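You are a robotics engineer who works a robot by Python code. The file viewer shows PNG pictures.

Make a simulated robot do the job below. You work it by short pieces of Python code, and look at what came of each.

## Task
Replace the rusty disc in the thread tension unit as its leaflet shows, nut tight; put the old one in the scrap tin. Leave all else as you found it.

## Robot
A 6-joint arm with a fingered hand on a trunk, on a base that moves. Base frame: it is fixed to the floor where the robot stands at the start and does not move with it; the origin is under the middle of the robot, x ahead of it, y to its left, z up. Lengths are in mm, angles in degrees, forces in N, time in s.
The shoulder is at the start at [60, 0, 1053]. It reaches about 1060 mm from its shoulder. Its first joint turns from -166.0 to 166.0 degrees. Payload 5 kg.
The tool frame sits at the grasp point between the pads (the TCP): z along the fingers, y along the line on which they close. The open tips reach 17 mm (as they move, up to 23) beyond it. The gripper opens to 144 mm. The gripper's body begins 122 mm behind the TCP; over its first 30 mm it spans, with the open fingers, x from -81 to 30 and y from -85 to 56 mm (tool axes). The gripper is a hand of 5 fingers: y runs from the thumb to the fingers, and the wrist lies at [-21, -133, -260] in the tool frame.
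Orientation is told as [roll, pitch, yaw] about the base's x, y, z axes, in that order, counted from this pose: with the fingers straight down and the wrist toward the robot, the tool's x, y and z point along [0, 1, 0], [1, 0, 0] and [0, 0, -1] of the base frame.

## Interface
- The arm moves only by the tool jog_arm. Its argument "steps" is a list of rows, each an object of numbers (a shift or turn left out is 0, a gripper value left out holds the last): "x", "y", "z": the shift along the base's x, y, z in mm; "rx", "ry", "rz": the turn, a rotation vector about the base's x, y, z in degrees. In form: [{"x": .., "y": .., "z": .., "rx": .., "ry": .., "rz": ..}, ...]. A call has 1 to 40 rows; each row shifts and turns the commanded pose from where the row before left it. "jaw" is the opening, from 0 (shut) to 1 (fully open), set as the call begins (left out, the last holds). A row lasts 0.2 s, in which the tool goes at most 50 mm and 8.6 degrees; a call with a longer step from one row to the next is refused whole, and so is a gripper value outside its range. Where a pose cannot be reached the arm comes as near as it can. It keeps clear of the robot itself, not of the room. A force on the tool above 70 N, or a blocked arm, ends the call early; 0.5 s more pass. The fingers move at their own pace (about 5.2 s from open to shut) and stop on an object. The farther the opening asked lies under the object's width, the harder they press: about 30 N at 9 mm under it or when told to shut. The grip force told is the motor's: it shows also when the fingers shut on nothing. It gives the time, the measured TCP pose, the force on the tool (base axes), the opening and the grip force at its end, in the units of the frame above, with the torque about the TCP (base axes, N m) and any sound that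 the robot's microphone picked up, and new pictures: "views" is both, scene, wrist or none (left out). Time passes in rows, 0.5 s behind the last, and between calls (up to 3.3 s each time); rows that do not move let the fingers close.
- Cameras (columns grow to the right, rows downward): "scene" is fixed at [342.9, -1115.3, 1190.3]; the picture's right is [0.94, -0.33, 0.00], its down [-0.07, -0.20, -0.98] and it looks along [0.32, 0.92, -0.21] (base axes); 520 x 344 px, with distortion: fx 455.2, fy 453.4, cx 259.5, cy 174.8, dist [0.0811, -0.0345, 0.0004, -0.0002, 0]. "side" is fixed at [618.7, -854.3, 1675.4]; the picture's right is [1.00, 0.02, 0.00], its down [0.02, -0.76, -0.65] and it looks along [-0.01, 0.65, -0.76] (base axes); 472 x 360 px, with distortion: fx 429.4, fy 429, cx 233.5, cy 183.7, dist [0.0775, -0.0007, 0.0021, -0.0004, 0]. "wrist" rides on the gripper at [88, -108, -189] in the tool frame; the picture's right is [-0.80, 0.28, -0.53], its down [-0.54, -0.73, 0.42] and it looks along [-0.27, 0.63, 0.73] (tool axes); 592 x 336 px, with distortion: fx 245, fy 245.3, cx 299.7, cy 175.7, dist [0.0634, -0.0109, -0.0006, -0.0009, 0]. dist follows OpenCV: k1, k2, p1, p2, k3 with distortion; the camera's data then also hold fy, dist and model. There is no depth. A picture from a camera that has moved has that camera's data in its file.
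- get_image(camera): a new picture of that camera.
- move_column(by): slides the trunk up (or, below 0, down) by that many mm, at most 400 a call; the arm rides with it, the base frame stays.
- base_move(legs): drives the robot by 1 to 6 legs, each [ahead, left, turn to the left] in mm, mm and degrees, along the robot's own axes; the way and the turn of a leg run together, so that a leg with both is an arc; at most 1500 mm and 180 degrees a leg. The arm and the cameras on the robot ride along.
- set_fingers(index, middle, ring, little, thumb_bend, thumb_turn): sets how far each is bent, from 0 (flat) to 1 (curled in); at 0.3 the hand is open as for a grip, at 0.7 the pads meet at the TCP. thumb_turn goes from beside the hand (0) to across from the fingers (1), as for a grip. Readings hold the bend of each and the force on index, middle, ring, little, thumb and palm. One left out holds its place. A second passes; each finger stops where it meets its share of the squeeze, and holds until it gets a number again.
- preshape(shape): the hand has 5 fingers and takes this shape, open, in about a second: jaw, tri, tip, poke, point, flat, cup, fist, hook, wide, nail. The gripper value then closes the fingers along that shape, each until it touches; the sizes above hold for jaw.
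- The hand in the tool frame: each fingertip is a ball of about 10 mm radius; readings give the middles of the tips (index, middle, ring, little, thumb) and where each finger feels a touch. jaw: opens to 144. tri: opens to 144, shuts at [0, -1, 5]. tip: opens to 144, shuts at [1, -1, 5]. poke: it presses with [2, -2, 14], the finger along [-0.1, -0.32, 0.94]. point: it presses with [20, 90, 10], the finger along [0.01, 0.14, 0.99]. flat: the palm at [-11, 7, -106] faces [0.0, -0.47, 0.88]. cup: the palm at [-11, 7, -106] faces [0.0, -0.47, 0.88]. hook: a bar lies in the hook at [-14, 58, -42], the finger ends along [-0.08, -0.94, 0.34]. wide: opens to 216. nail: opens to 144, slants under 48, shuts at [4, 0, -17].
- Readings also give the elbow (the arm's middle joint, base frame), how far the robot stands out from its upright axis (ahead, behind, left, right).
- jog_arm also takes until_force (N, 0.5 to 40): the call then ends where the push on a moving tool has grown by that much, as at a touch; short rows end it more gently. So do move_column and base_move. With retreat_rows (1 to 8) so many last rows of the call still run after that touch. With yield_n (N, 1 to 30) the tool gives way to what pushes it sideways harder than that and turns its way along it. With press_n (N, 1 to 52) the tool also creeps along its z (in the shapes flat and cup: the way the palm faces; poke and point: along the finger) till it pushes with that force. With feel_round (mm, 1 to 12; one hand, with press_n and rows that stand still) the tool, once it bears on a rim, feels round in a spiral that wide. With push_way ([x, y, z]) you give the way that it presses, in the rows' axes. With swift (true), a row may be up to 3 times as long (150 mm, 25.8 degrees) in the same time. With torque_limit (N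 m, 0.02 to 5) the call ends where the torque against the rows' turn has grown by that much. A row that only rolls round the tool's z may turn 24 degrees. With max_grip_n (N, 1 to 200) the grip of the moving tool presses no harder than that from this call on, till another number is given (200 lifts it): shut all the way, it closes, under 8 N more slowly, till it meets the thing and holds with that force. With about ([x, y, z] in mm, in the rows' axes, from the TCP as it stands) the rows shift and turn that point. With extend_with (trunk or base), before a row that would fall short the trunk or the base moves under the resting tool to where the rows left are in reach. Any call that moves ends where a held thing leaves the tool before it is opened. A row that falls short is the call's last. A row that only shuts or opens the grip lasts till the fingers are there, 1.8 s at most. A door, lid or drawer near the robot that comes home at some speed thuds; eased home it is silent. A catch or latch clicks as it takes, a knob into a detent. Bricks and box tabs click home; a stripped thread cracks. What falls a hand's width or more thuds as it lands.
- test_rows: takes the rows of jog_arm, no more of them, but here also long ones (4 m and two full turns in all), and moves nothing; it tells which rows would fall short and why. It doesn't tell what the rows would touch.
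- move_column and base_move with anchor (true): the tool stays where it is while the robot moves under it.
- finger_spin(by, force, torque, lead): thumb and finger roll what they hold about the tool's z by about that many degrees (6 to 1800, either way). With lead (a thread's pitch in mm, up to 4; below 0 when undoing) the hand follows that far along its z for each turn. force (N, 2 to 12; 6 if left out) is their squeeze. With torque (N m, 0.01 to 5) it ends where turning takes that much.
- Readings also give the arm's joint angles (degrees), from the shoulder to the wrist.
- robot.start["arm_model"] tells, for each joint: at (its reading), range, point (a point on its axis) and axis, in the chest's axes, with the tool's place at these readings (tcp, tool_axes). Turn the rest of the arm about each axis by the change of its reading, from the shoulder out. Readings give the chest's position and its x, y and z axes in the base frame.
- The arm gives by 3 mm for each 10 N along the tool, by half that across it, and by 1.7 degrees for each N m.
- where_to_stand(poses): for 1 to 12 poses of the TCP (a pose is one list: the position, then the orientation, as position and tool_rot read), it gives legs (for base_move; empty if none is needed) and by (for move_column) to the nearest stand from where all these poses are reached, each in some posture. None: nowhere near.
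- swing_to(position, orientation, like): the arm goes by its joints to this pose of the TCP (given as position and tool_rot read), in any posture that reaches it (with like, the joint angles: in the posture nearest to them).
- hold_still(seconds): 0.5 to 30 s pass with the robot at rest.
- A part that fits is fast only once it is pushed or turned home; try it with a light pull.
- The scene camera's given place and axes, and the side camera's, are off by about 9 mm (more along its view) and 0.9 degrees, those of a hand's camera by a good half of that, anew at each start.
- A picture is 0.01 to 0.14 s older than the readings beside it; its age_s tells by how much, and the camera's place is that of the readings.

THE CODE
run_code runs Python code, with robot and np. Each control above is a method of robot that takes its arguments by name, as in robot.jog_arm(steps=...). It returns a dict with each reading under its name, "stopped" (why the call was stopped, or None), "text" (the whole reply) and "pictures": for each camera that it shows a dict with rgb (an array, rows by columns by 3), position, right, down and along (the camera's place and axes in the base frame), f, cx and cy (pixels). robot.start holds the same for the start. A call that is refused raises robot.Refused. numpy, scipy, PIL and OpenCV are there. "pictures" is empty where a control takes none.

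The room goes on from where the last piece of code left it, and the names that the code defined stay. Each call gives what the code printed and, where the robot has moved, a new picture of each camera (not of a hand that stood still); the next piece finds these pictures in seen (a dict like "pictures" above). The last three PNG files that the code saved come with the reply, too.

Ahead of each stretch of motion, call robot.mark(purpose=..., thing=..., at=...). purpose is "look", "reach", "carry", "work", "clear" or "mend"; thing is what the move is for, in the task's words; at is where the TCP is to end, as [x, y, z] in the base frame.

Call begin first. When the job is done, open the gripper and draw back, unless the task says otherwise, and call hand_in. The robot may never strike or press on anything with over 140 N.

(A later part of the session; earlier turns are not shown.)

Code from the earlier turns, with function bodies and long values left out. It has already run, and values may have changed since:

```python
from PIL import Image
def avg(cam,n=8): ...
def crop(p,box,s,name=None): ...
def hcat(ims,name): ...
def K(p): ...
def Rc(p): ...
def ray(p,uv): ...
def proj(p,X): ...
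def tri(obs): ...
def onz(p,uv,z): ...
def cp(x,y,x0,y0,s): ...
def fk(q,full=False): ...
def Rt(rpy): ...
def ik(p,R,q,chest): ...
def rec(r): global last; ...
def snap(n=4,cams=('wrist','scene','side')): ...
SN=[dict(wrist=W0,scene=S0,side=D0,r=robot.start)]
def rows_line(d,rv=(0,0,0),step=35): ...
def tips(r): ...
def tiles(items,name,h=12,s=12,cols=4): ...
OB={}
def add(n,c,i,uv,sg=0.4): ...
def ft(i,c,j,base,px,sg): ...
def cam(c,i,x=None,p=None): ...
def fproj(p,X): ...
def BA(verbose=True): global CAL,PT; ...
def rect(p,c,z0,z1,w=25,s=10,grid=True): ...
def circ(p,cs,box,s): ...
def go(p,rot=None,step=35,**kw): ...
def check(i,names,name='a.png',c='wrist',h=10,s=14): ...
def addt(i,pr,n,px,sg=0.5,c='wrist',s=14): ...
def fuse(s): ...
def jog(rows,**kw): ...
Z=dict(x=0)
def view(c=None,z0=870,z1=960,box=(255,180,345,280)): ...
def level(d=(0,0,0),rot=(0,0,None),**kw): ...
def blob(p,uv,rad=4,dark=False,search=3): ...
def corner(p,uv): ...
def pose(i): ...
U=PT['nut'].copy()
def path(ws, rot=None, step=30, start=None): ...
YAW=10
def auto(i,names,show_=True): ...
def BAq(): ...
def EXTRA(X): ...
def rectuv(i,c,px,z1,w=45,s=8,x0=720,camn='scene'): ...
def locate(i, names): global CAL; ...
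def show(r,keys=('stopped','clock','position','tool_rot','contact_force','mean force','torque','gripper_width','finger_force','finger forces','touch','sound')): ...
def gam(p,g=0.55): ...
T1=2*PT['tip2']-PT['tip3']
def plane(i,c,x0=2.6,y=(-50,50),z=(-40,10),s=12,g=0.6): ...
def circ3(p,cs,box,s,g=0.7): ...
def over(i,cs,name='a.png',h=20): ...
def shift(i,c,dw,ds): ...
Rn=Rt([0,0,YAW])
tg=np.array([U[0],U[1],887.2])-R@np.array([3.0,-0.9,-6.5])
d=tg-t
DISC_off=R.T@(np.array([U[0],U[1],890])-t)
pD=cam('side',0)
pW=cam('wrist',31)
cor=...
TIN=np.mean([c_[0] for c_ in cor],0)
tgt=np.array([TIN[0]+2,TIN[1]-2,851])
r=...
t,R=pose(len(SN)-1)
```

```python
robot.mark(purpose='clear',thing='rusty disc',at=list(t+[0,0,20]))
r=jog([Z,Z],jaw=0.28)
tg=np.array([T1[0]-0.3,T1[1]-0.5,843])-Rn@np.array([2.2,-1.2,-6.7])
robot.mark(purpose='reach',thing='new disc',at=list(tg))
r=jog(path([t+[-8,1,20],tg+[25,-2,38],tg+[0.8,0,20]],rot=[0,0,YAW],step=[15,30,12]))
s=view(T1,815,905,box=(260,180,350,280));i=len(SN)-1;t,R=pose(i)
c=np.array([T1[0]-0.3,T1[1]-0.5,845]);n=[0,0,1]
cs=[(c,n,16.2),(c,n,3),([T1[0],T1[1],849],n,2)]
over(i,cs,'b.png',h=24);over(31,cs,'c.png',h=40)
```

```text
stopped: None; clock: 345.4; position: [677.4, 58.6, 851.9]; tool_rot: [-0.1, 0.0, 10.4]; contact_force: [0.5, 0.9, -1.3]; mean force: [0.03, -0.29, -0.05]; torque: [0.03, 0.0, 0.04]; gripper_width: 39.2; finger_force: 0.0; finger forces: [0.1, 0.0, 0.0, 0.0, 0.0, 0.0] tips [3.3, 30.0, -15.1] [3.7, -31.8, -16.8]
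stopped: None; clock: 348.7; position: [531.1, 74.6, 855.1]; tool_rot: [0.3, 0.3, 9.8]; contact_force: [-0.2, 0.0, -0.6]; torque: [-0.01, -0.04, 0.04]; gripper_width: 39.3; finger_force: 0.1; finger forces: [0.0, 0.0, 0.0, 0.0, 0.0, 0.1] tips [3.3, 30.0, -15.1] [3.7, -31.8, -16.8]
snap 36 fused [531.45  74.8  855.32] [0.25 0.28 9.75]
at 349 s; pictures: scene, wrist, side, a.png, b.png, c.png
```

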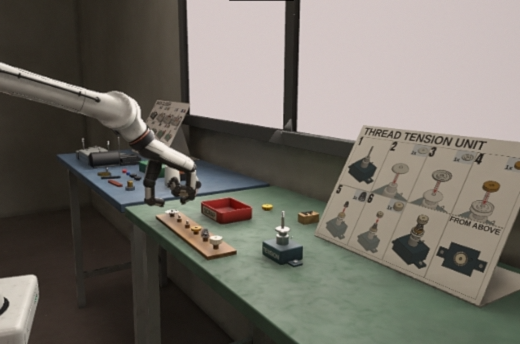

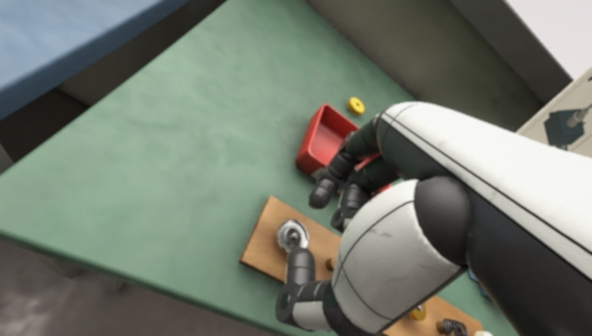

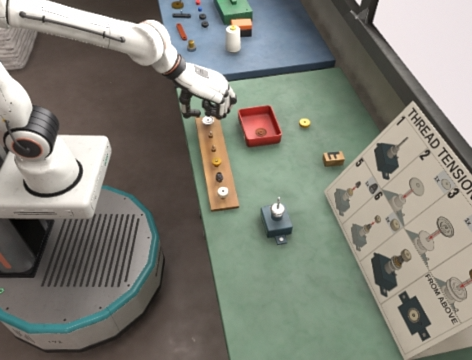

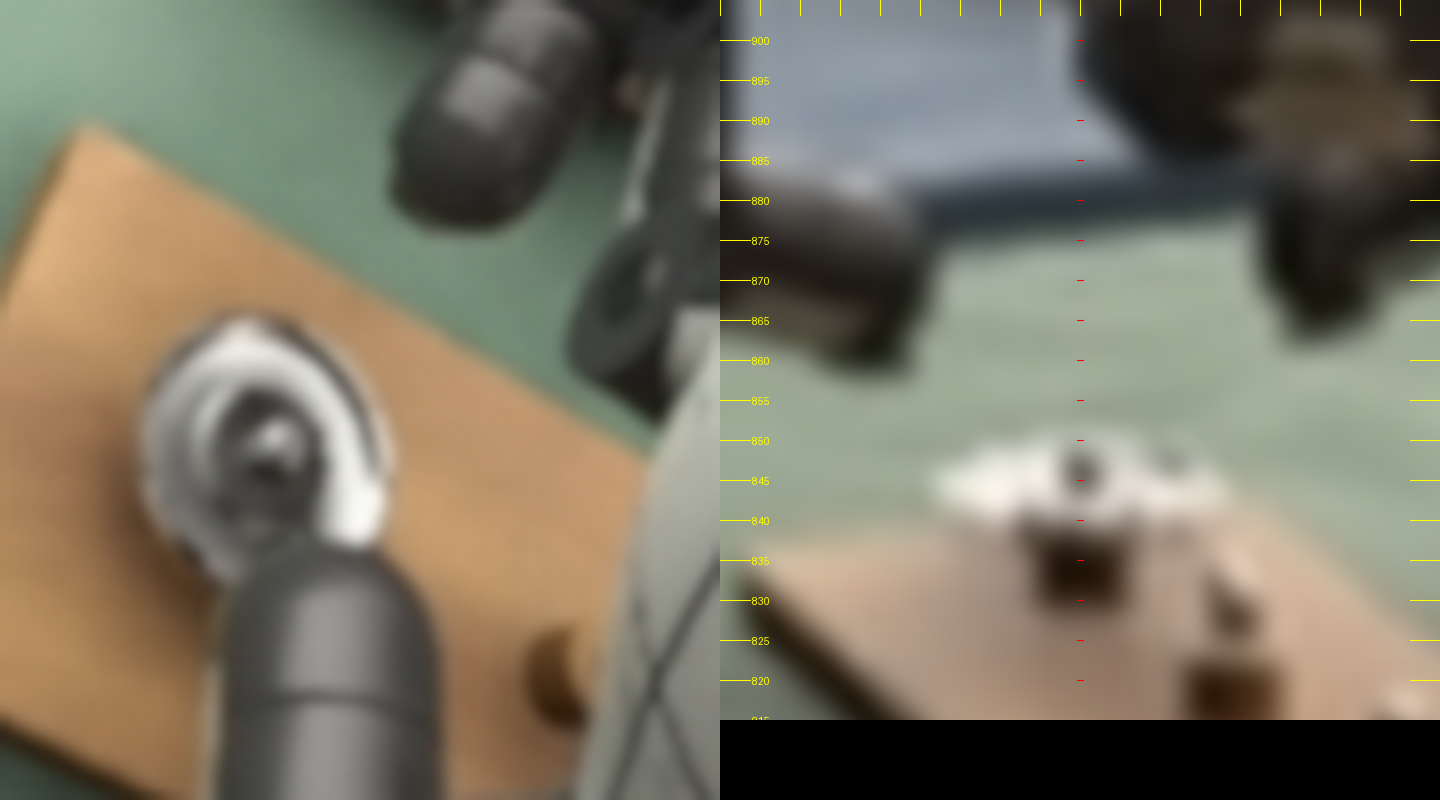

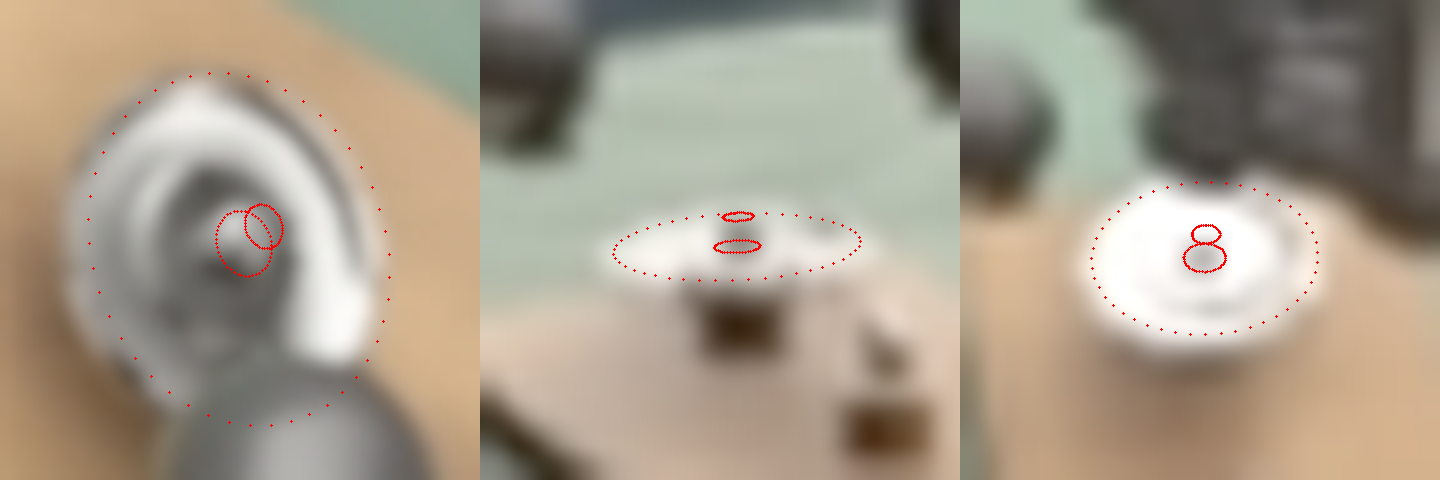

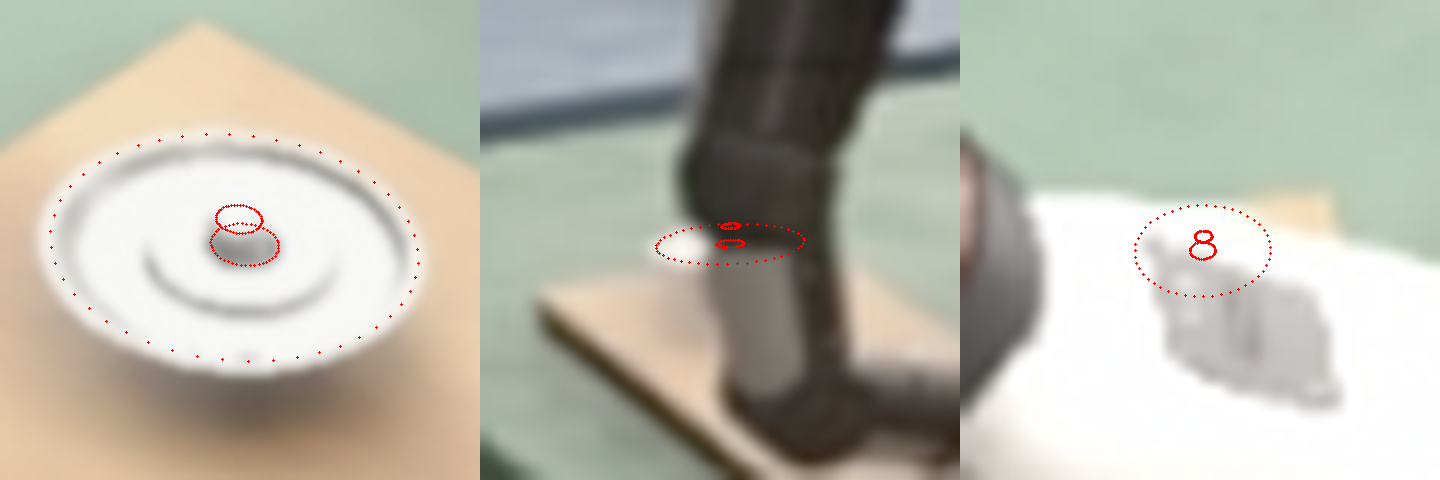

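```python
p=cam('wrist',36)
add('tip1','wrist',36,fproj(p,[T1[0],T1[1],849])[0]+[-1.8,-0.1],0.5)
for i in (30,31,16,17):
    add('tip1','wrist',i,fproj(cam('wrist',i),[T1[0],T1[1],849])[0],0.8)
b4=PT['bc1']+PT['bc3']-PT['bc2']
it=[]
for i,g1,g4 in [(16,None,(31,63)),(17,None,(23,49)),(30,(23,165),(103,108)),(31,(11,151),(99,94)),(36,(242,259),(270.5,194.5))]:
    p=cam('wrist',i)
    for n,g in (('bc1',g1),('bc4',g4)):
        if g is None: continue
        uv=corner(p,g);it.append((f'{i}{n}',p,uv));add(n,'wrist',i,uv,0.6)
for i in (30,31,35,36):
    p=cam('wrist',i);pu=fproj(p,PT['yellow'])[0];uv=blob(p,pu,3,True,2);it.append((f'{i}y',p,uv));add('yellow','wrist',i,uv,0.4)
tiles(it,'a.png',h=10,s=14)
BAq();print(PT['tip1'],PT['tip2'],PT['tip4'],PT['tip6'],PT['nut'],pose(36)[0],CAL[18+6*36:24+6*36],CAL[12:18])
for n in ('tip1','bc1','bc4','yellow'): print(n,[(i,(fproj(cam(c,i),PT[n])[0]-uv).round(1).tolist()) for c,i,uv,sg in OB[n]])
a,b=plane(36,'scene',x0=3,z=(-35,20),s=8),plane(32,'scene',x0=3,z=(-35,20),s=8)
o=Image.new('RGB',(800,880));o.paste(a,(0,0));o.paste(b,(0,440));o.save('b.png')
```

```text
[530.1   77.4  847.79] [540.1   22.68 848.49] [561.06 -85.59 848.44] [ 582.04 -193.66  848.48] [ 710.43 -264.68  929.03] [531.91  74.63 855.45] [ 0.45 -0.17  0.13  0.    0.   -0.  ] [-2.32 -2.31  6.48 -0.14  0.21 -0.11]
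tip1 [(36, [-0.1, 0.2]), (30, [-0.0, -0.1]), (31, [-0.1, -0.1]), (16, [0.1, -0.0]), (17, [0.1, -0.0])]
bc1 [(0, [-0.1, 0.1]), (0, [0.1, 0.1]), (30, [-0.3, 0.1]), (31, [-0.2, 0.3]), (36, [1.0, -0.6])]
bc4 [(16, [-0.1, -0.2]), (17, [0.1, 0.2]), (30, [-0.2, 0.0]), (31, [0.2, 0.0]), (36, [0.0, -0.0])]
yellow [(0, [-0.0, 0.1]), (0, [0.1, -0.2]), (2, [-0.0, 0.3]), (5, [-0.0, -0.0]), (30, [-0.0, -0.1]), (31, [0.1, -0.1]), (35, [-0.0, -0.1]), (36, [-0.0, 0.0])]
at 349 s; pictures: a.png, b.png
```

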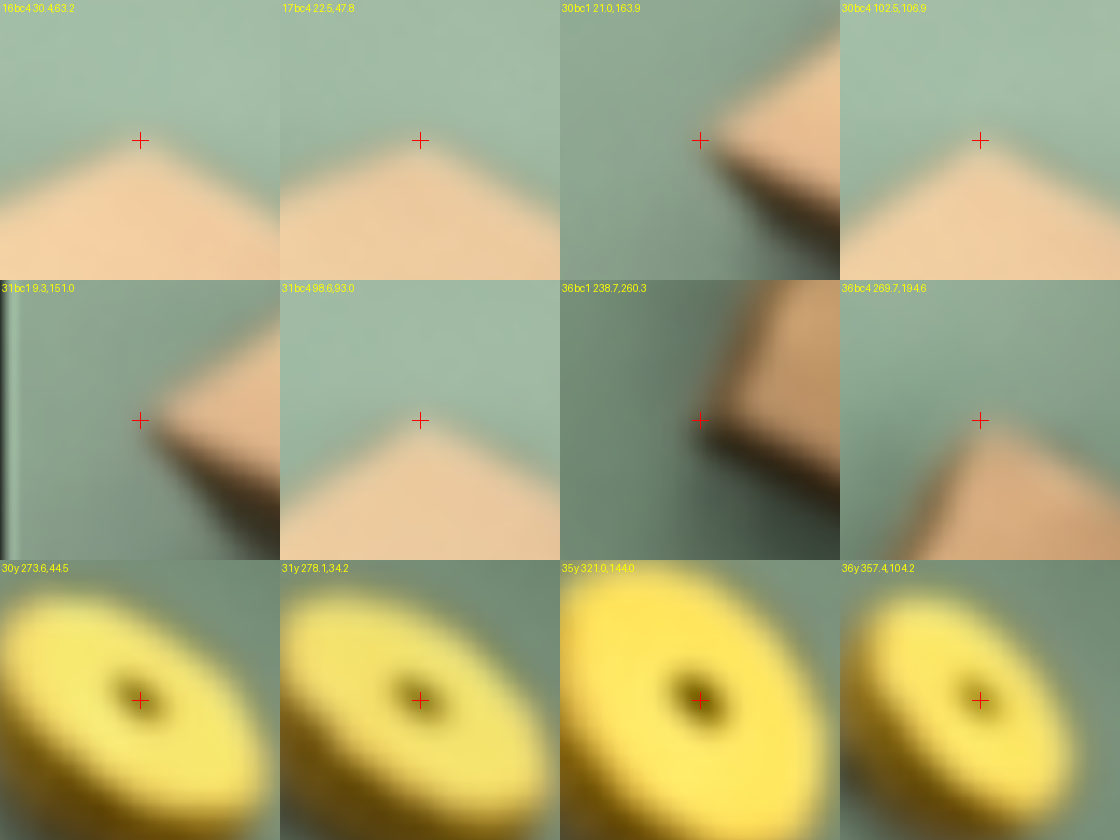

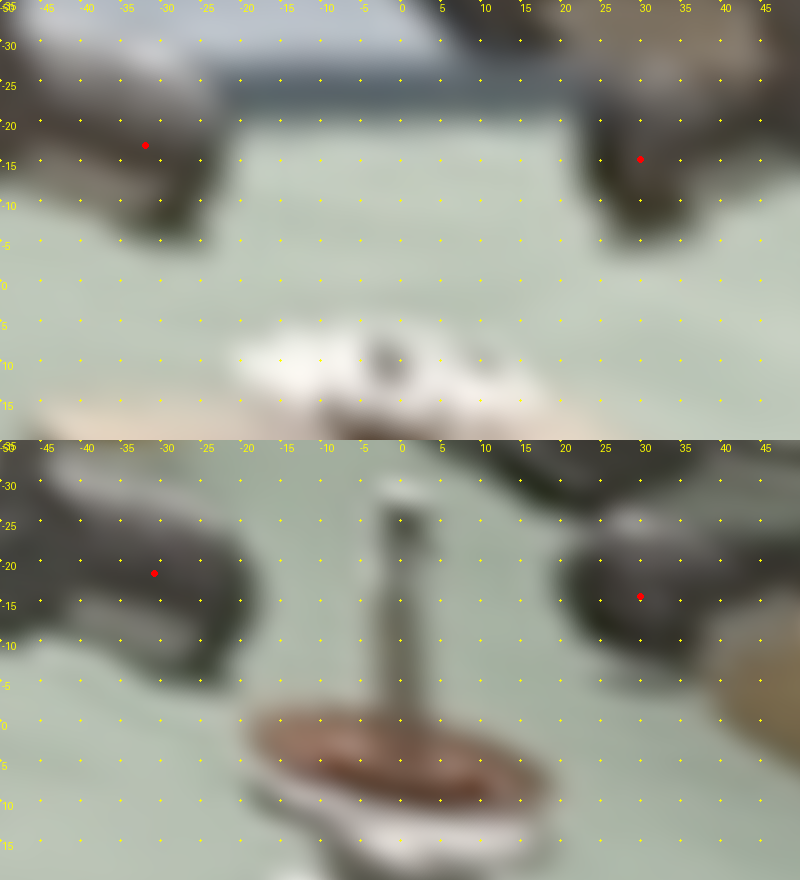

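```python
t,R=pose(36)
X=onz(cam('wrist',36),cp(266,459,260,180,8),844.6);print(X,R.T@(X-t))
tg=np.array([X[0],X[1],844.9])-R@np.array([2.3,-1.2,-8.9]);d=tg-t;print(d)
r=jog([dict(x=d[0]*0.7,y=d[1]*0.7,z=d[2]/5)]+[dict(z=d[2]/5)]*4,until_force=4)
s=view(T1,815,905,box=(260,180,350,280));i=len(SN)-1;t,R=pose(i)
plane(i,'scene',x0=3,z=(-35,15),s=12).save('b.png')
```

```text
[528.33  77.   844.6 ] [ 2.89 -3.07 10.88]
[ -2.05   0.33 -19.47]
stopped: None; clock: 350.2; position: [531.2, 73.8, 835.6]; tool_rot: [0.1, 0.3, 9.7]; contact_force: [1.1, 0.5, 0.5]; torque: [0.01, 0.0, -0.02]; gripper_width: 39.3; finger_force: 0.0; finger forces: [0.0, 0.0, 0.0, 0.0, 0.0, 0.0] tips [3.3, 30.0, -15.1] [3.7, -31.8, -16.8]
snap 37 fused [531.03  74.12 835.54] [0.14 0.35 9.73]
at 350 s; pictures: scene, wrist, side, a.png, b.png
```

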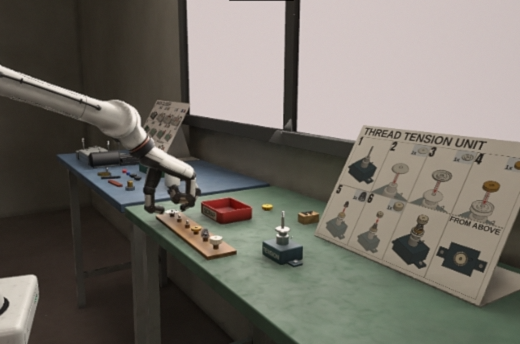

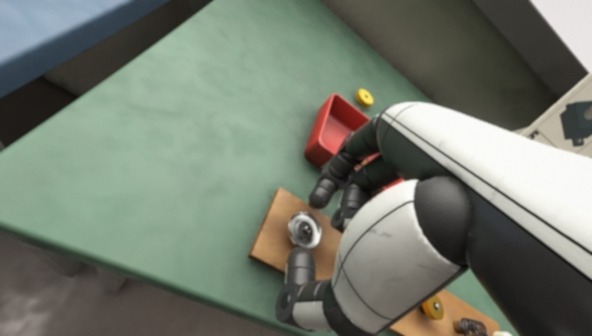

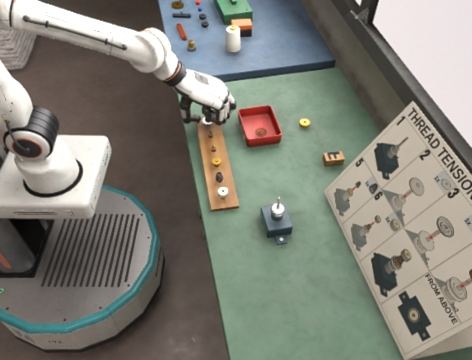

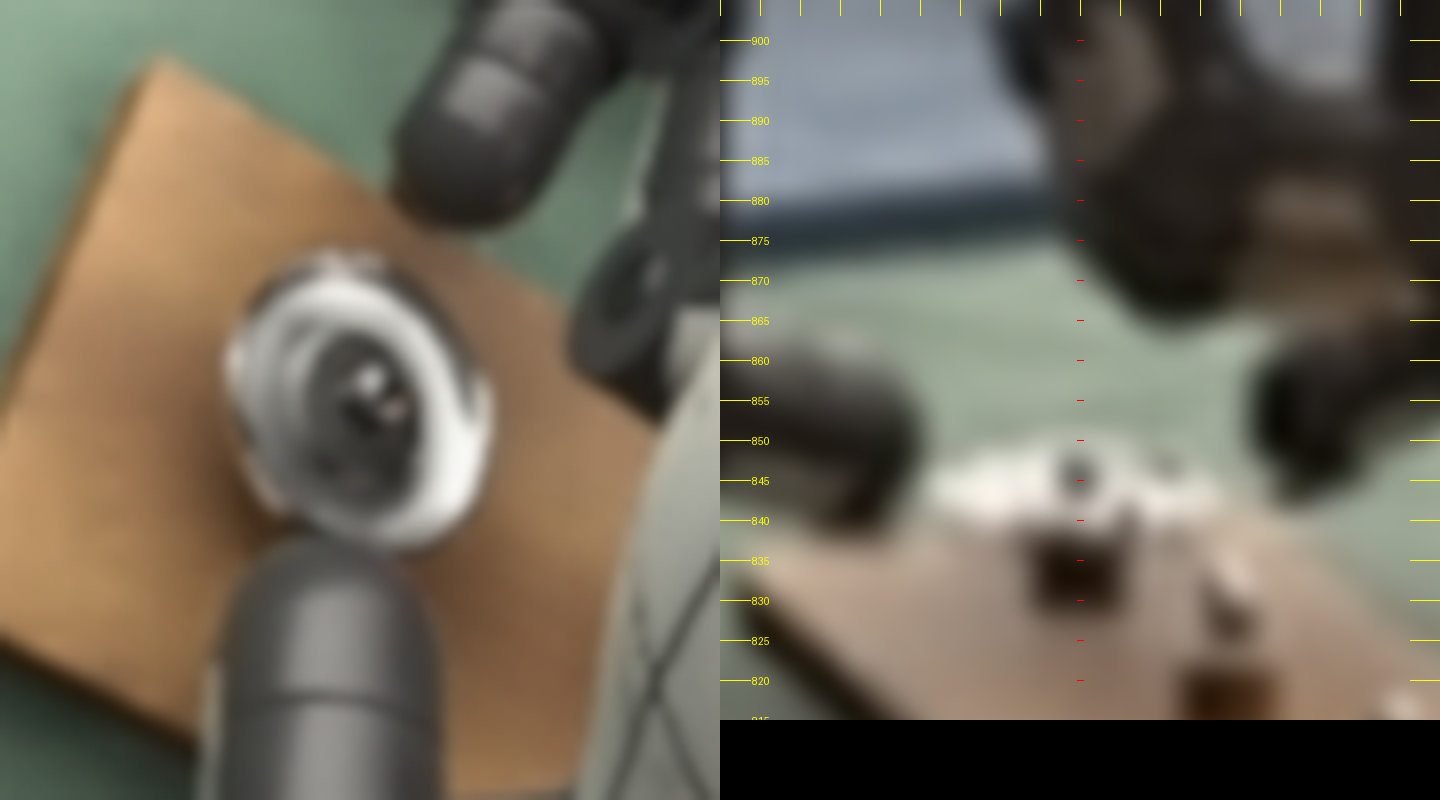

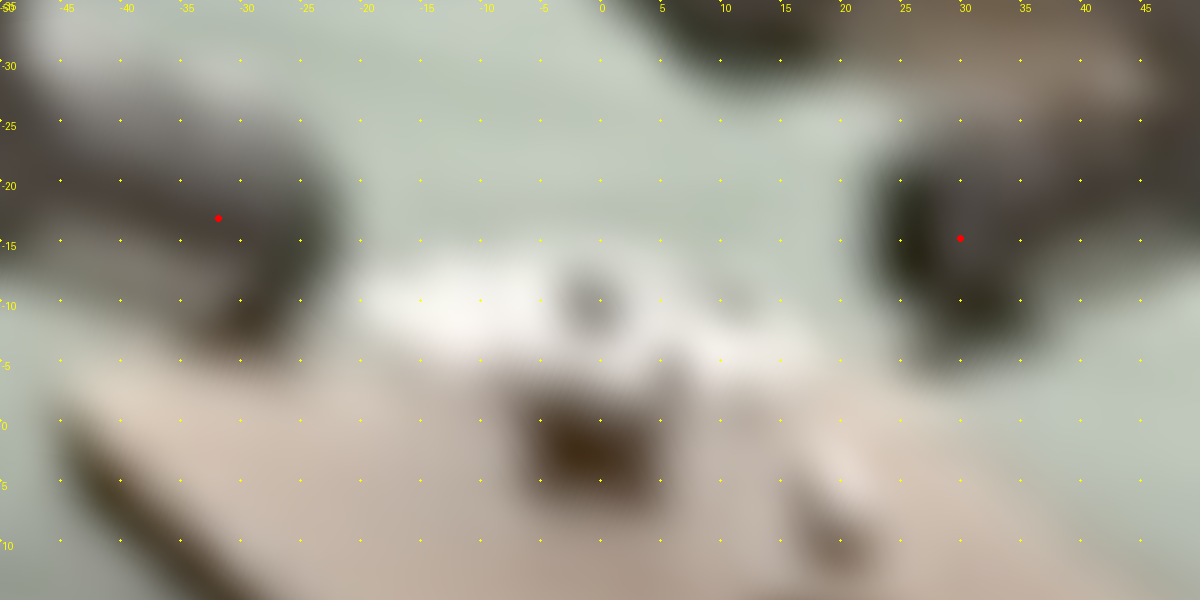

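```python
r=jog([Z]*5,jaw=0,max_grip_n=5)
tc=r.get('touch')
if tc and tc[0] and tc[4] and 28<tc[0][1]-tc[4][1]<36:
    robot.mark(purpose='carry',thing='new disc',at=[U[0]+2,U[1]-2.5,881])
    r=jog([dict(z=1.5),dict(z=2.5)]+[dict(z=4)]*3)
s=view(T1,815,905,box=(260,180,350,280));i=len(SN)-1;t,R=pose(i)
```

```text
stopped: None; clock: 352.2; position: [531.2, 73.8, 836.0]; tool_rot: [0.2, 0.3, 9.8]; contact_force: [-0.1, 0.5, 1.3]; mean force: [-0.01, 0.1, 0.04]; torque: [0.01, -0.01, -0.01]; gripper_width: 22.4; finger_force: 4.9; finger forces: [5.2, 0.0, 0.0, 0.0, 5.4, 0.0]; touch: [[-1.1, 14.1, -6.7], None, None, None, [-3.0, -18.0, -6.5]] tips [4.2, 21.6, -14.9] [2.8, -26.0, -17.2]
stopped: None; clock: 353.5; position: [531.8, 72.6, 851.3]; tool_rot: [0.2, 0.3, 9.8]; contact_force: [-0.4, -0.8, 0.2]; torque: [-0.02, -0.02, 0.03]; gripper_width: 22.4; finger_force: 5.1; finger forces: [5.1, 0.0, 0.0, 0.0, 5.2, 0.0]; touch: [[-0.8, 13.9, -7.2], None, None, None, [-3.5, -17.9, -6.9]] tips [4.2, 21.6, -14.9] [2.8, -26.0, -17.2]
snap 38 fused [531.05  72.69 851.49] [0.17 0.31 9.75]
at 354 s; pictures: scene, wrist, side, a.png
```

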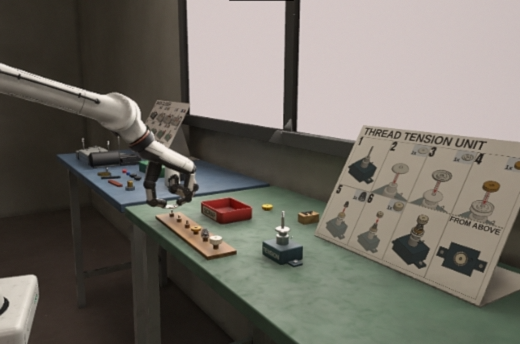

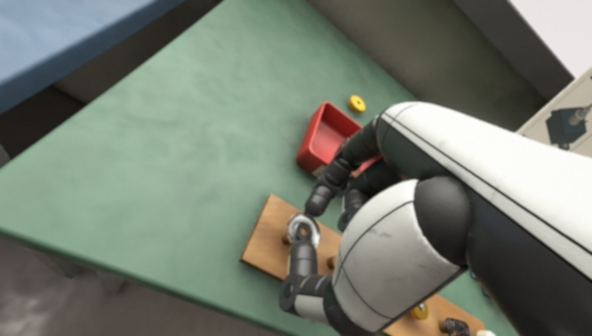

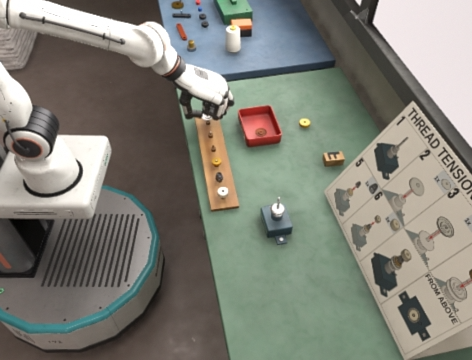

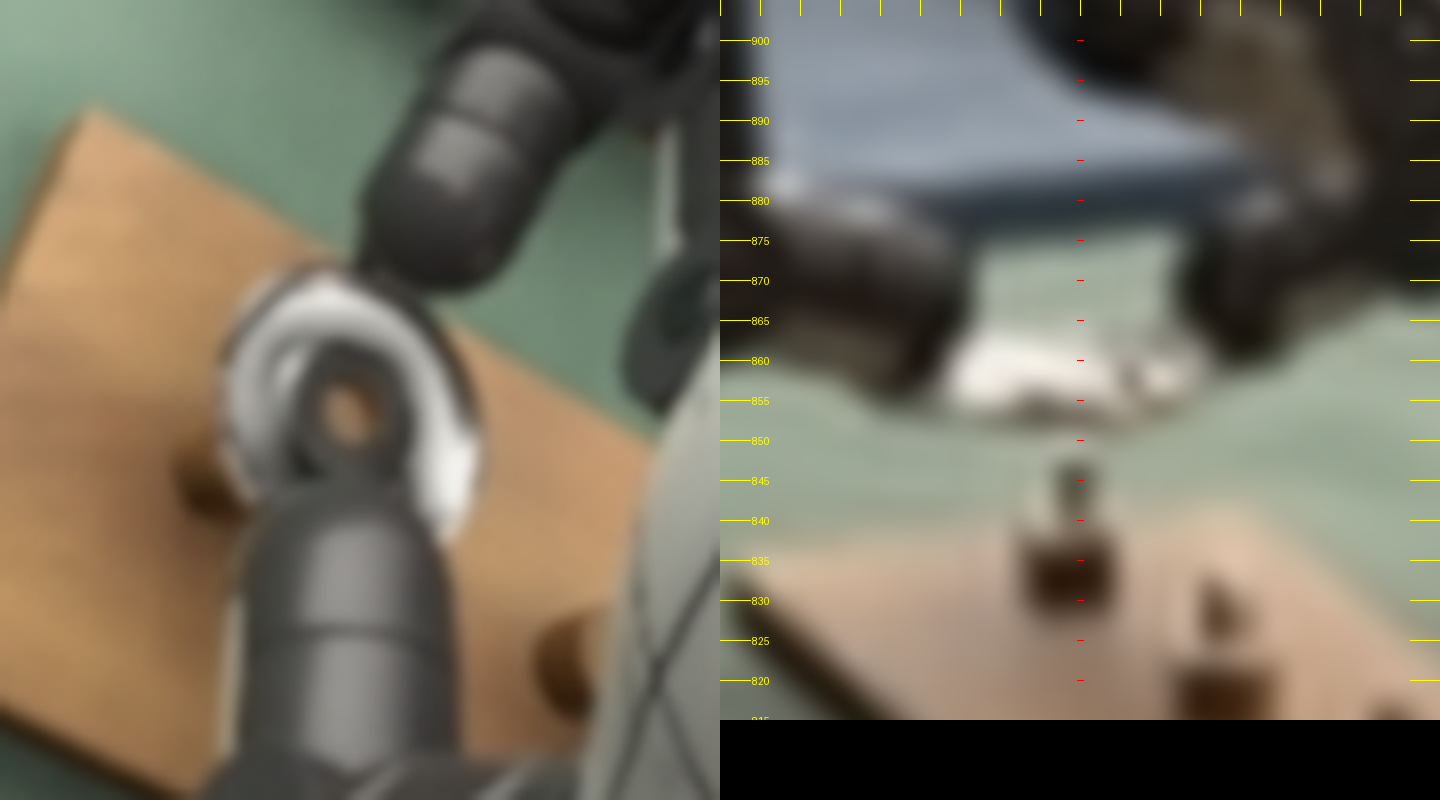

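```python
DH=np.array([2.9,-2.0,-8.2]);rot=[3,0,YAW]
tgt=np.array([U[0],U[1],937])-Rt(rot)@DH;print(tgt)
r=jog(path([t+[4,-6,25],[620,-100,935],tgt+[-10,18,12],tgt],rot=rot,step=[12,30,26,10]))
s=view(box=(260,180,350,280));i=len(SN)-1;t,R=locate(i,['screw2'])
a=np.radians(4);n=R@np.array([np.sin(a),0,-np.cos(a)]);c=t+R@DH;print(c-U,n)
ST=np.array([U[0],U[1],923.2])
over(i,[(c,n,16.3),(c,n,3.1),(ST,[0,0,1],2.5),([U[0],U[1],882.5],[0,0,1],16.3)],'b.png',h=30)
```

```text
[ 712.81 -266.83  928.66]
stopped: None; clock: 359.3; position: [712.5, -265.9, 928.8]; tool_rot: [2.8, 0.0, 9.6]; contact_force: [0.8, -0.5, -0.7]; torque: [0.01, -0.04, -0.01]; gripper_width: 22.3; finger_force: 5.1; finger forces: [5.1, 0.0, 0.0, 0.0, 5.1, 0.0]; touch: [[-0.7, 14.0, -7.3], None, None, None, [-3.4, -18.3, -6.1]] tips [4.2, 21.6, -14.9] [2.8, -26.0, -17.2]
snap 39 fused [ 712.48 -265.54  928.93] [2.78 0.02 9.68]
located [ 712.68 -265.67  929.01] corr [ 0.2  -0.13  0.08 -0.   -0.01 -0.  ] res [ 0.1 -0. ]
[-0.12  1.21  8.22] [-0.    0.02  1.  ]
at 359 s; pictures: scene, wrist, side, a.png, b.png
```

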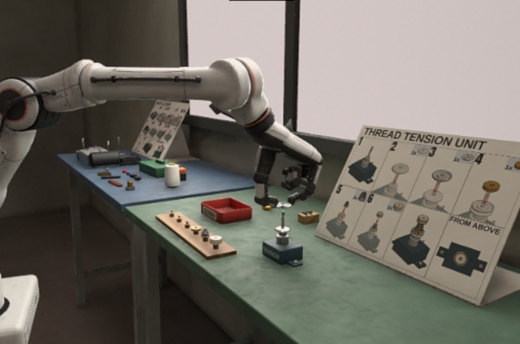

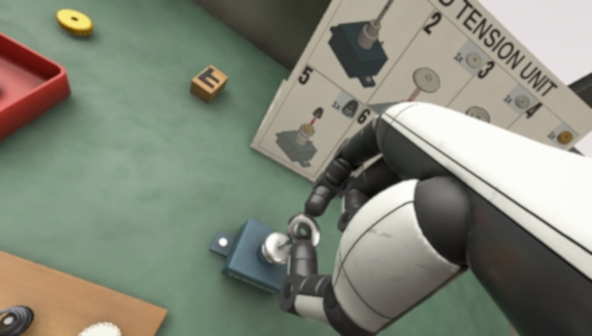

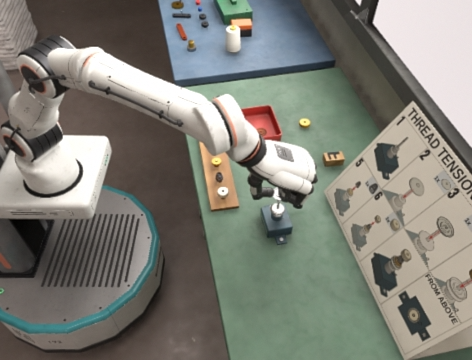

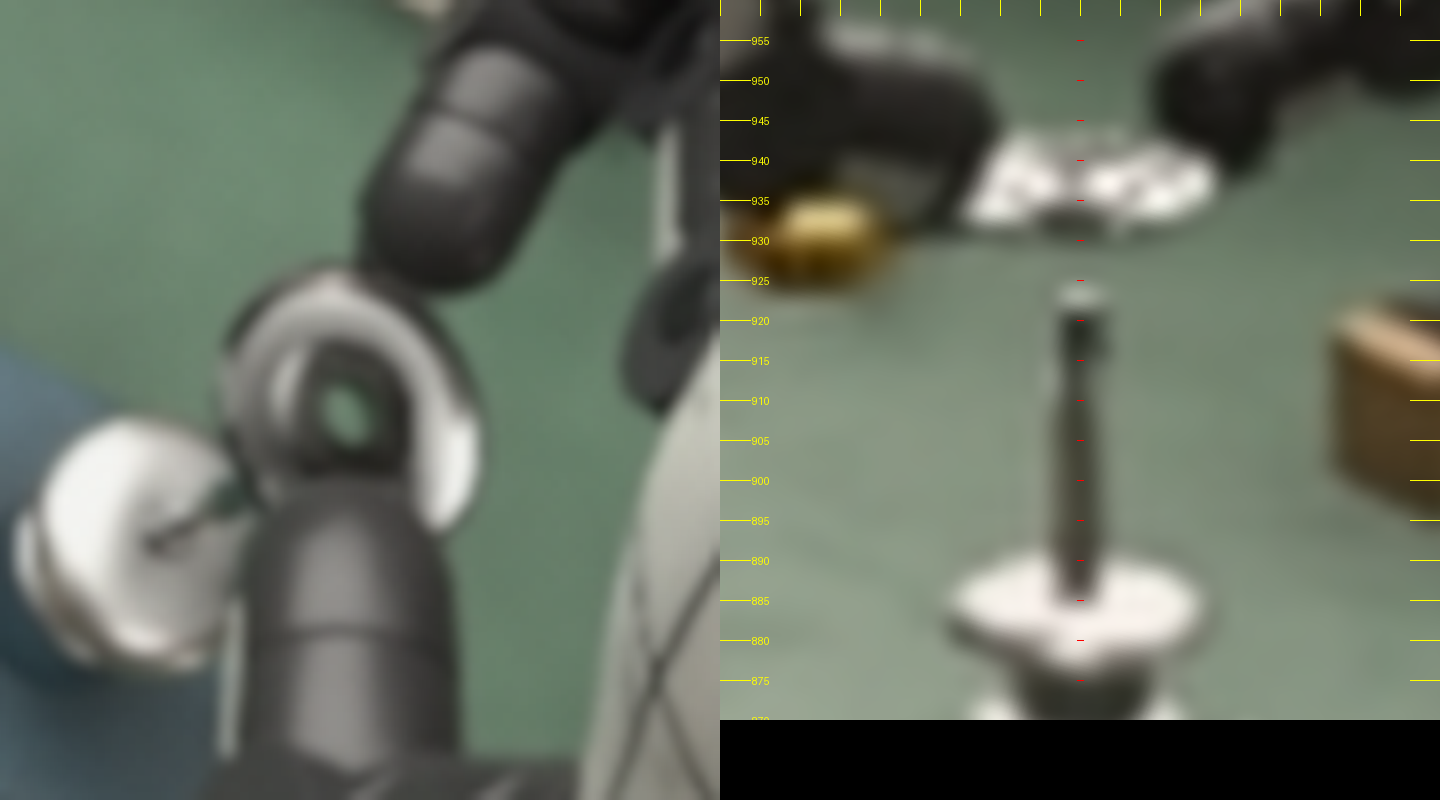

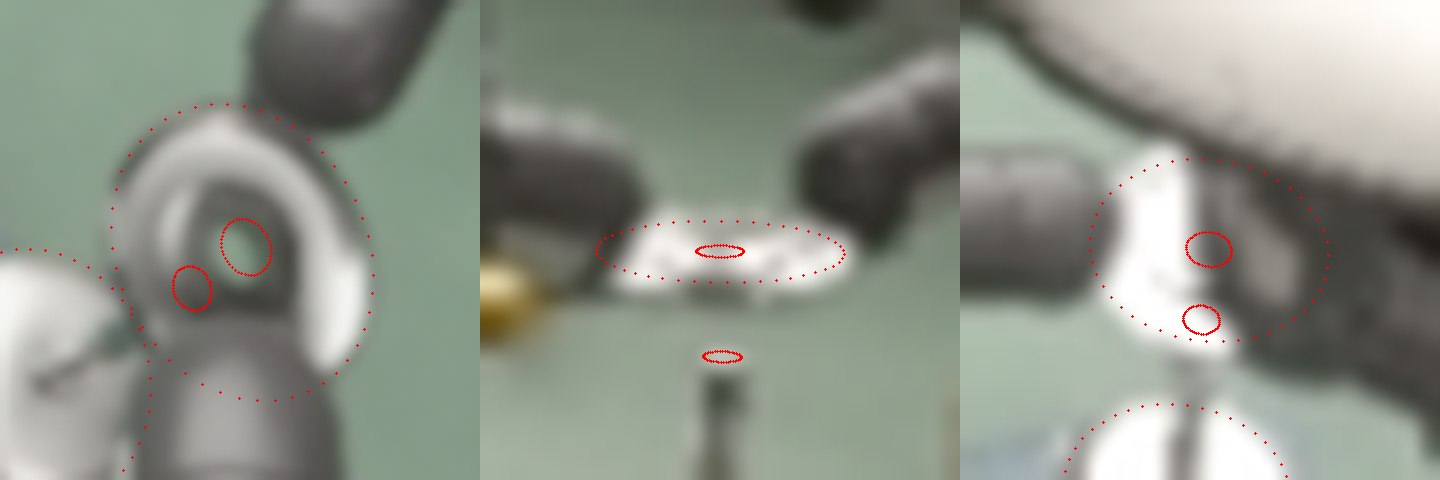

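```python
r=jog([dict(y=-1.2,z=-2),dict(z=-2),dict(z=-2)]+[dict(z=-1)]*10,until_force=2.5)
s=view(box=(260,180,350,280));i=len(SN)-1;t,R=locate(i,['screw2']);print(t+R@DH-U)
```

```text
stopped: None; clock: 362.2; position: [713.1, -266.8, 913.3]; tool_rot: [2.8, 0.0, 9.8]; contact_force: [-0.6, 0.7, -0.2]; torque: [0.0, 0.02, 0.02]; gripper_width: 21.7; finger_force: 3.3; finger forces: [2.8, 0.0, 0.0, 0.0, 3.3, 0.0]; touch: [[-2.2, 14.1, -6.0], None, None, None, [-2.9, -18.1, -6.9]] tips [2.8, 20.9, -15.3] [3.3, -26.6, -18.3]
snap 40 fused [ 713.09 -267.12  912.84] [2.79 0.04 9.76]
located [ 713.2  -267.44  912.9 ] corr [ 0.11 -0.32  0.05 -0.01 -0.   -0.  ] res [0.2 0.1]
[ 0.4  -0.56 -7.89]
at 362 s; pictures: scene, wrist, side, a.png
```

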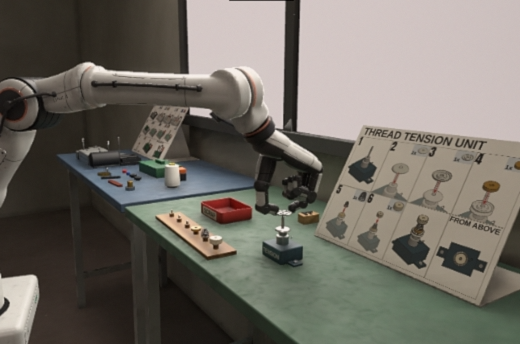

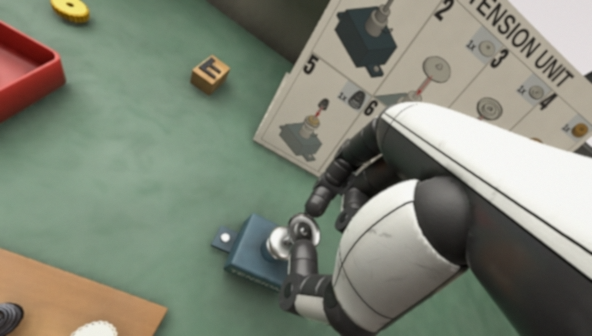

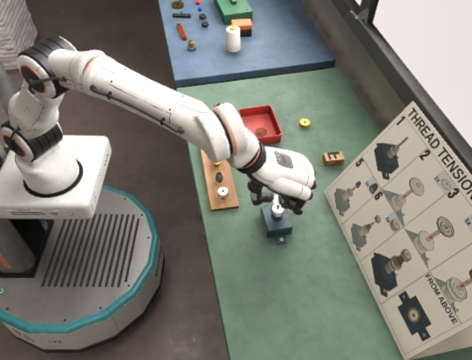

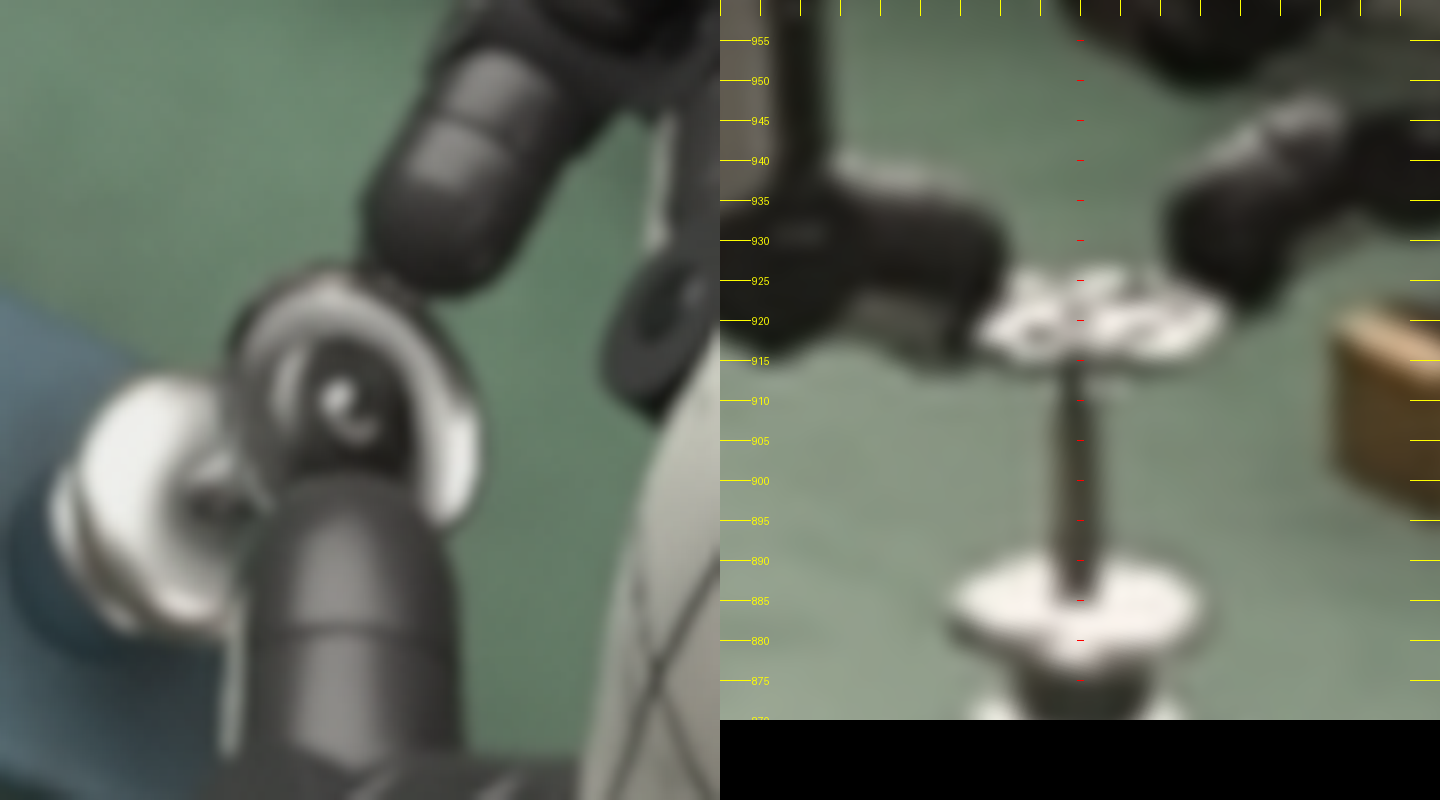

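```python
r=jog([dict(x=-0.4,y=0.3,z=-3)]+[dict(z=-4)]*6+[dict(z=-1.2)]*6,until_force=3)
s=view(box=(260,180,350,280));i=len(SN)-1;t,R=locate(i,['screw2']);print(t+R@DH)
```

```text
stopped: stopped in row 13: the force on the tool changed by as much as was asked; the commanded pose now lies on the row's line, as far along as the tool got; clock: 365.6; position: [712.7, -267.8, 882.3]; tool_rot: [2.8, 0.2, 9.7]; contact_force: [-0.5, -0.1, -0.5]; torque: [-0.01, -0.01, 0.0]; gripper_width: 22.1; finger_force: 3.4; finger forces: [4.2, 0.0, 0.1, 0.0, 3.8, 0.0]; touch: [[0.5, 14.3, -6.9], None, None, None, [-3.1, -18.0, -6.9]] tips [4.7, 20.0, -15.4] [2.8, -26.1, -17.3]
snap 41 fused [ 712.39 -267.09  881.28] [2.82 0.09 9.65]
located [ 712.67 -267.25  881.4 ] corr [ 0.28 -0.17  0.12 -0.   -0.   -0.  ] res [ 0.1 -0.1]
[ 710.29 -265.13  889.74]
at 366 s; pictures: scene, wrist, side, a.png
```

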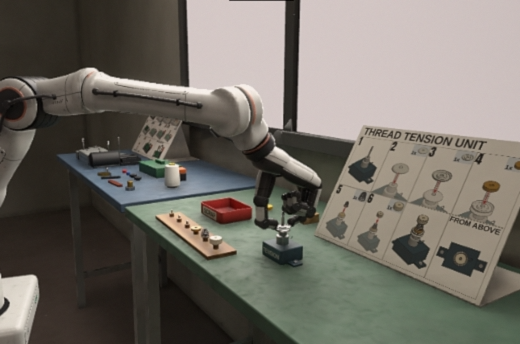

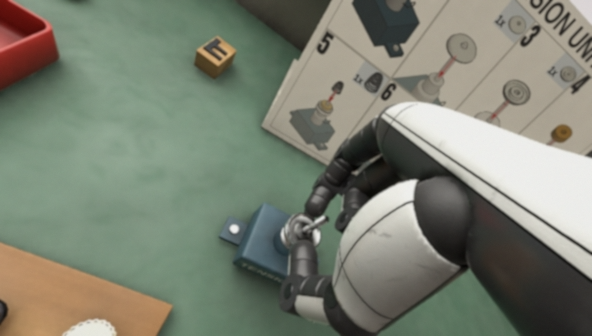

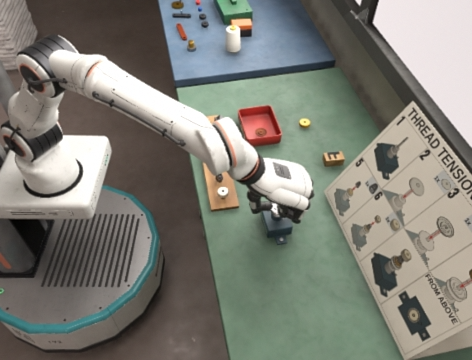

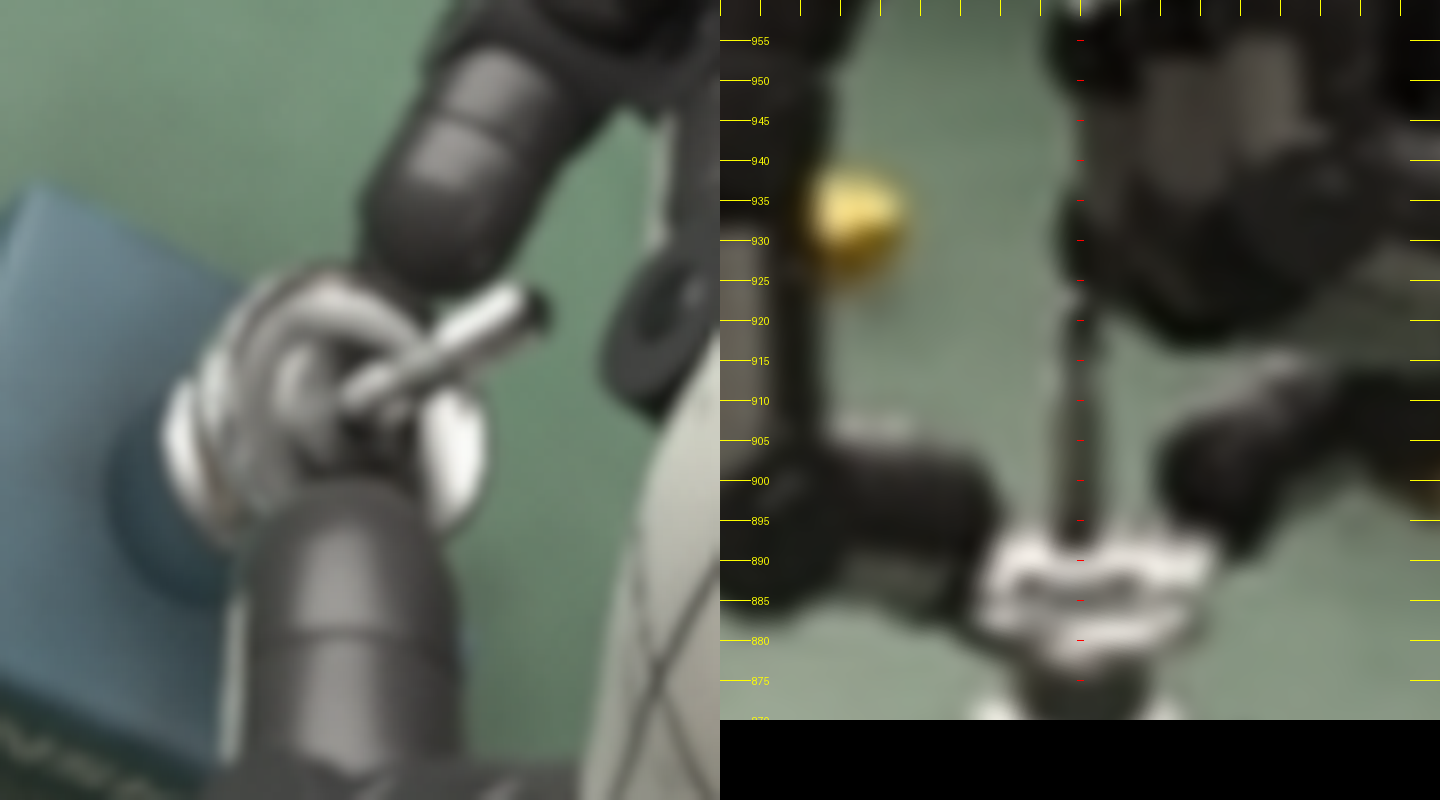

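```python
robot.mark(purpose='clear',thing='new disc',at=list(t+[0,0,50]))
r=jog([Z,Z],jaw=0.27)
T4=PT['tip4'].copy()
tg=np.array([T4[0],T4[1],846.6])-Rn@np.array([2.8,-1.3,-9.1])
robot.mark(purpose='reach',thing='brass washer',at=list(tg))
r=jog(path([t+[0,0,48],t+[-25,28,54],tg+[14,-14,45],tg+[0.8,0,16]],rot=[0,0,YAW],step=[12,25,30,12]))
s=view(T4,815,905,box=(260,180,350,280));i=len(SN)-1;t,R=locate(i,['tip1','tip2','tip3'])
c=np.array([T4[0],T4[1],846.6]);n=[0,0,1]
over(i,[(c,n,12),(c,n,3.1),([T4[0],T4[1],849],n,2)],'b.png',h=24)
hcat([rect(cam('scene',i),U,865,930,w=22,s=12),rect(cam('scene',29),U,865,930,w=22,s=12),crop(s['side'],(263,190,293,230),16)],'c.png')
```

```text
stopped: None; clock: 367.2; position: [712.7, -267.8, 882.5]; tool_rot: [2.8, 0.2, 9.7]; contact_force: [0.8, 0.4, -0.2]; mean force: [0.05, -0.13, 0.07]; torque: [-0.01, -0.01, 0.0]; gripper_width: 39.4; finger_force: 0.0; finger forces: [0.0, 0.0, 0.1, 0.1, 0.0, 0.1] tips [3.4, 30.0, -16.3] [2.5, -30.9, -17.9]
stopped: None; clock: 372.0; position: [564.2, -86.5, 853.1]; tool_rot: [0.1, -0.1, 10.0]; contact_force: [-0.4, 0.3, -0.5]; torque: [-0.01, 0.02, 0.03]; gripper_width: 39.4; finger_force: 0.1; finger forces: [0.0, 0.1, 0.1, 0.1, 0.1, 0.0] tips [3.4, 30.0, -16.3] [2.5, -30.9, -17.9]
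snap 42 fused [564.09 -85.78 852.98] [ 0.13 -0.13 10.08]
located [564.12 -86.46 852.93] corr [ 0.03 -0.68 -0.04  0.    0.   -0.  ] res [ 0.  -0.2  0.1  0.3  0.   0. ]
at 372 s; pictures: scene, wrist, side, a.png, b.png, c.png
```

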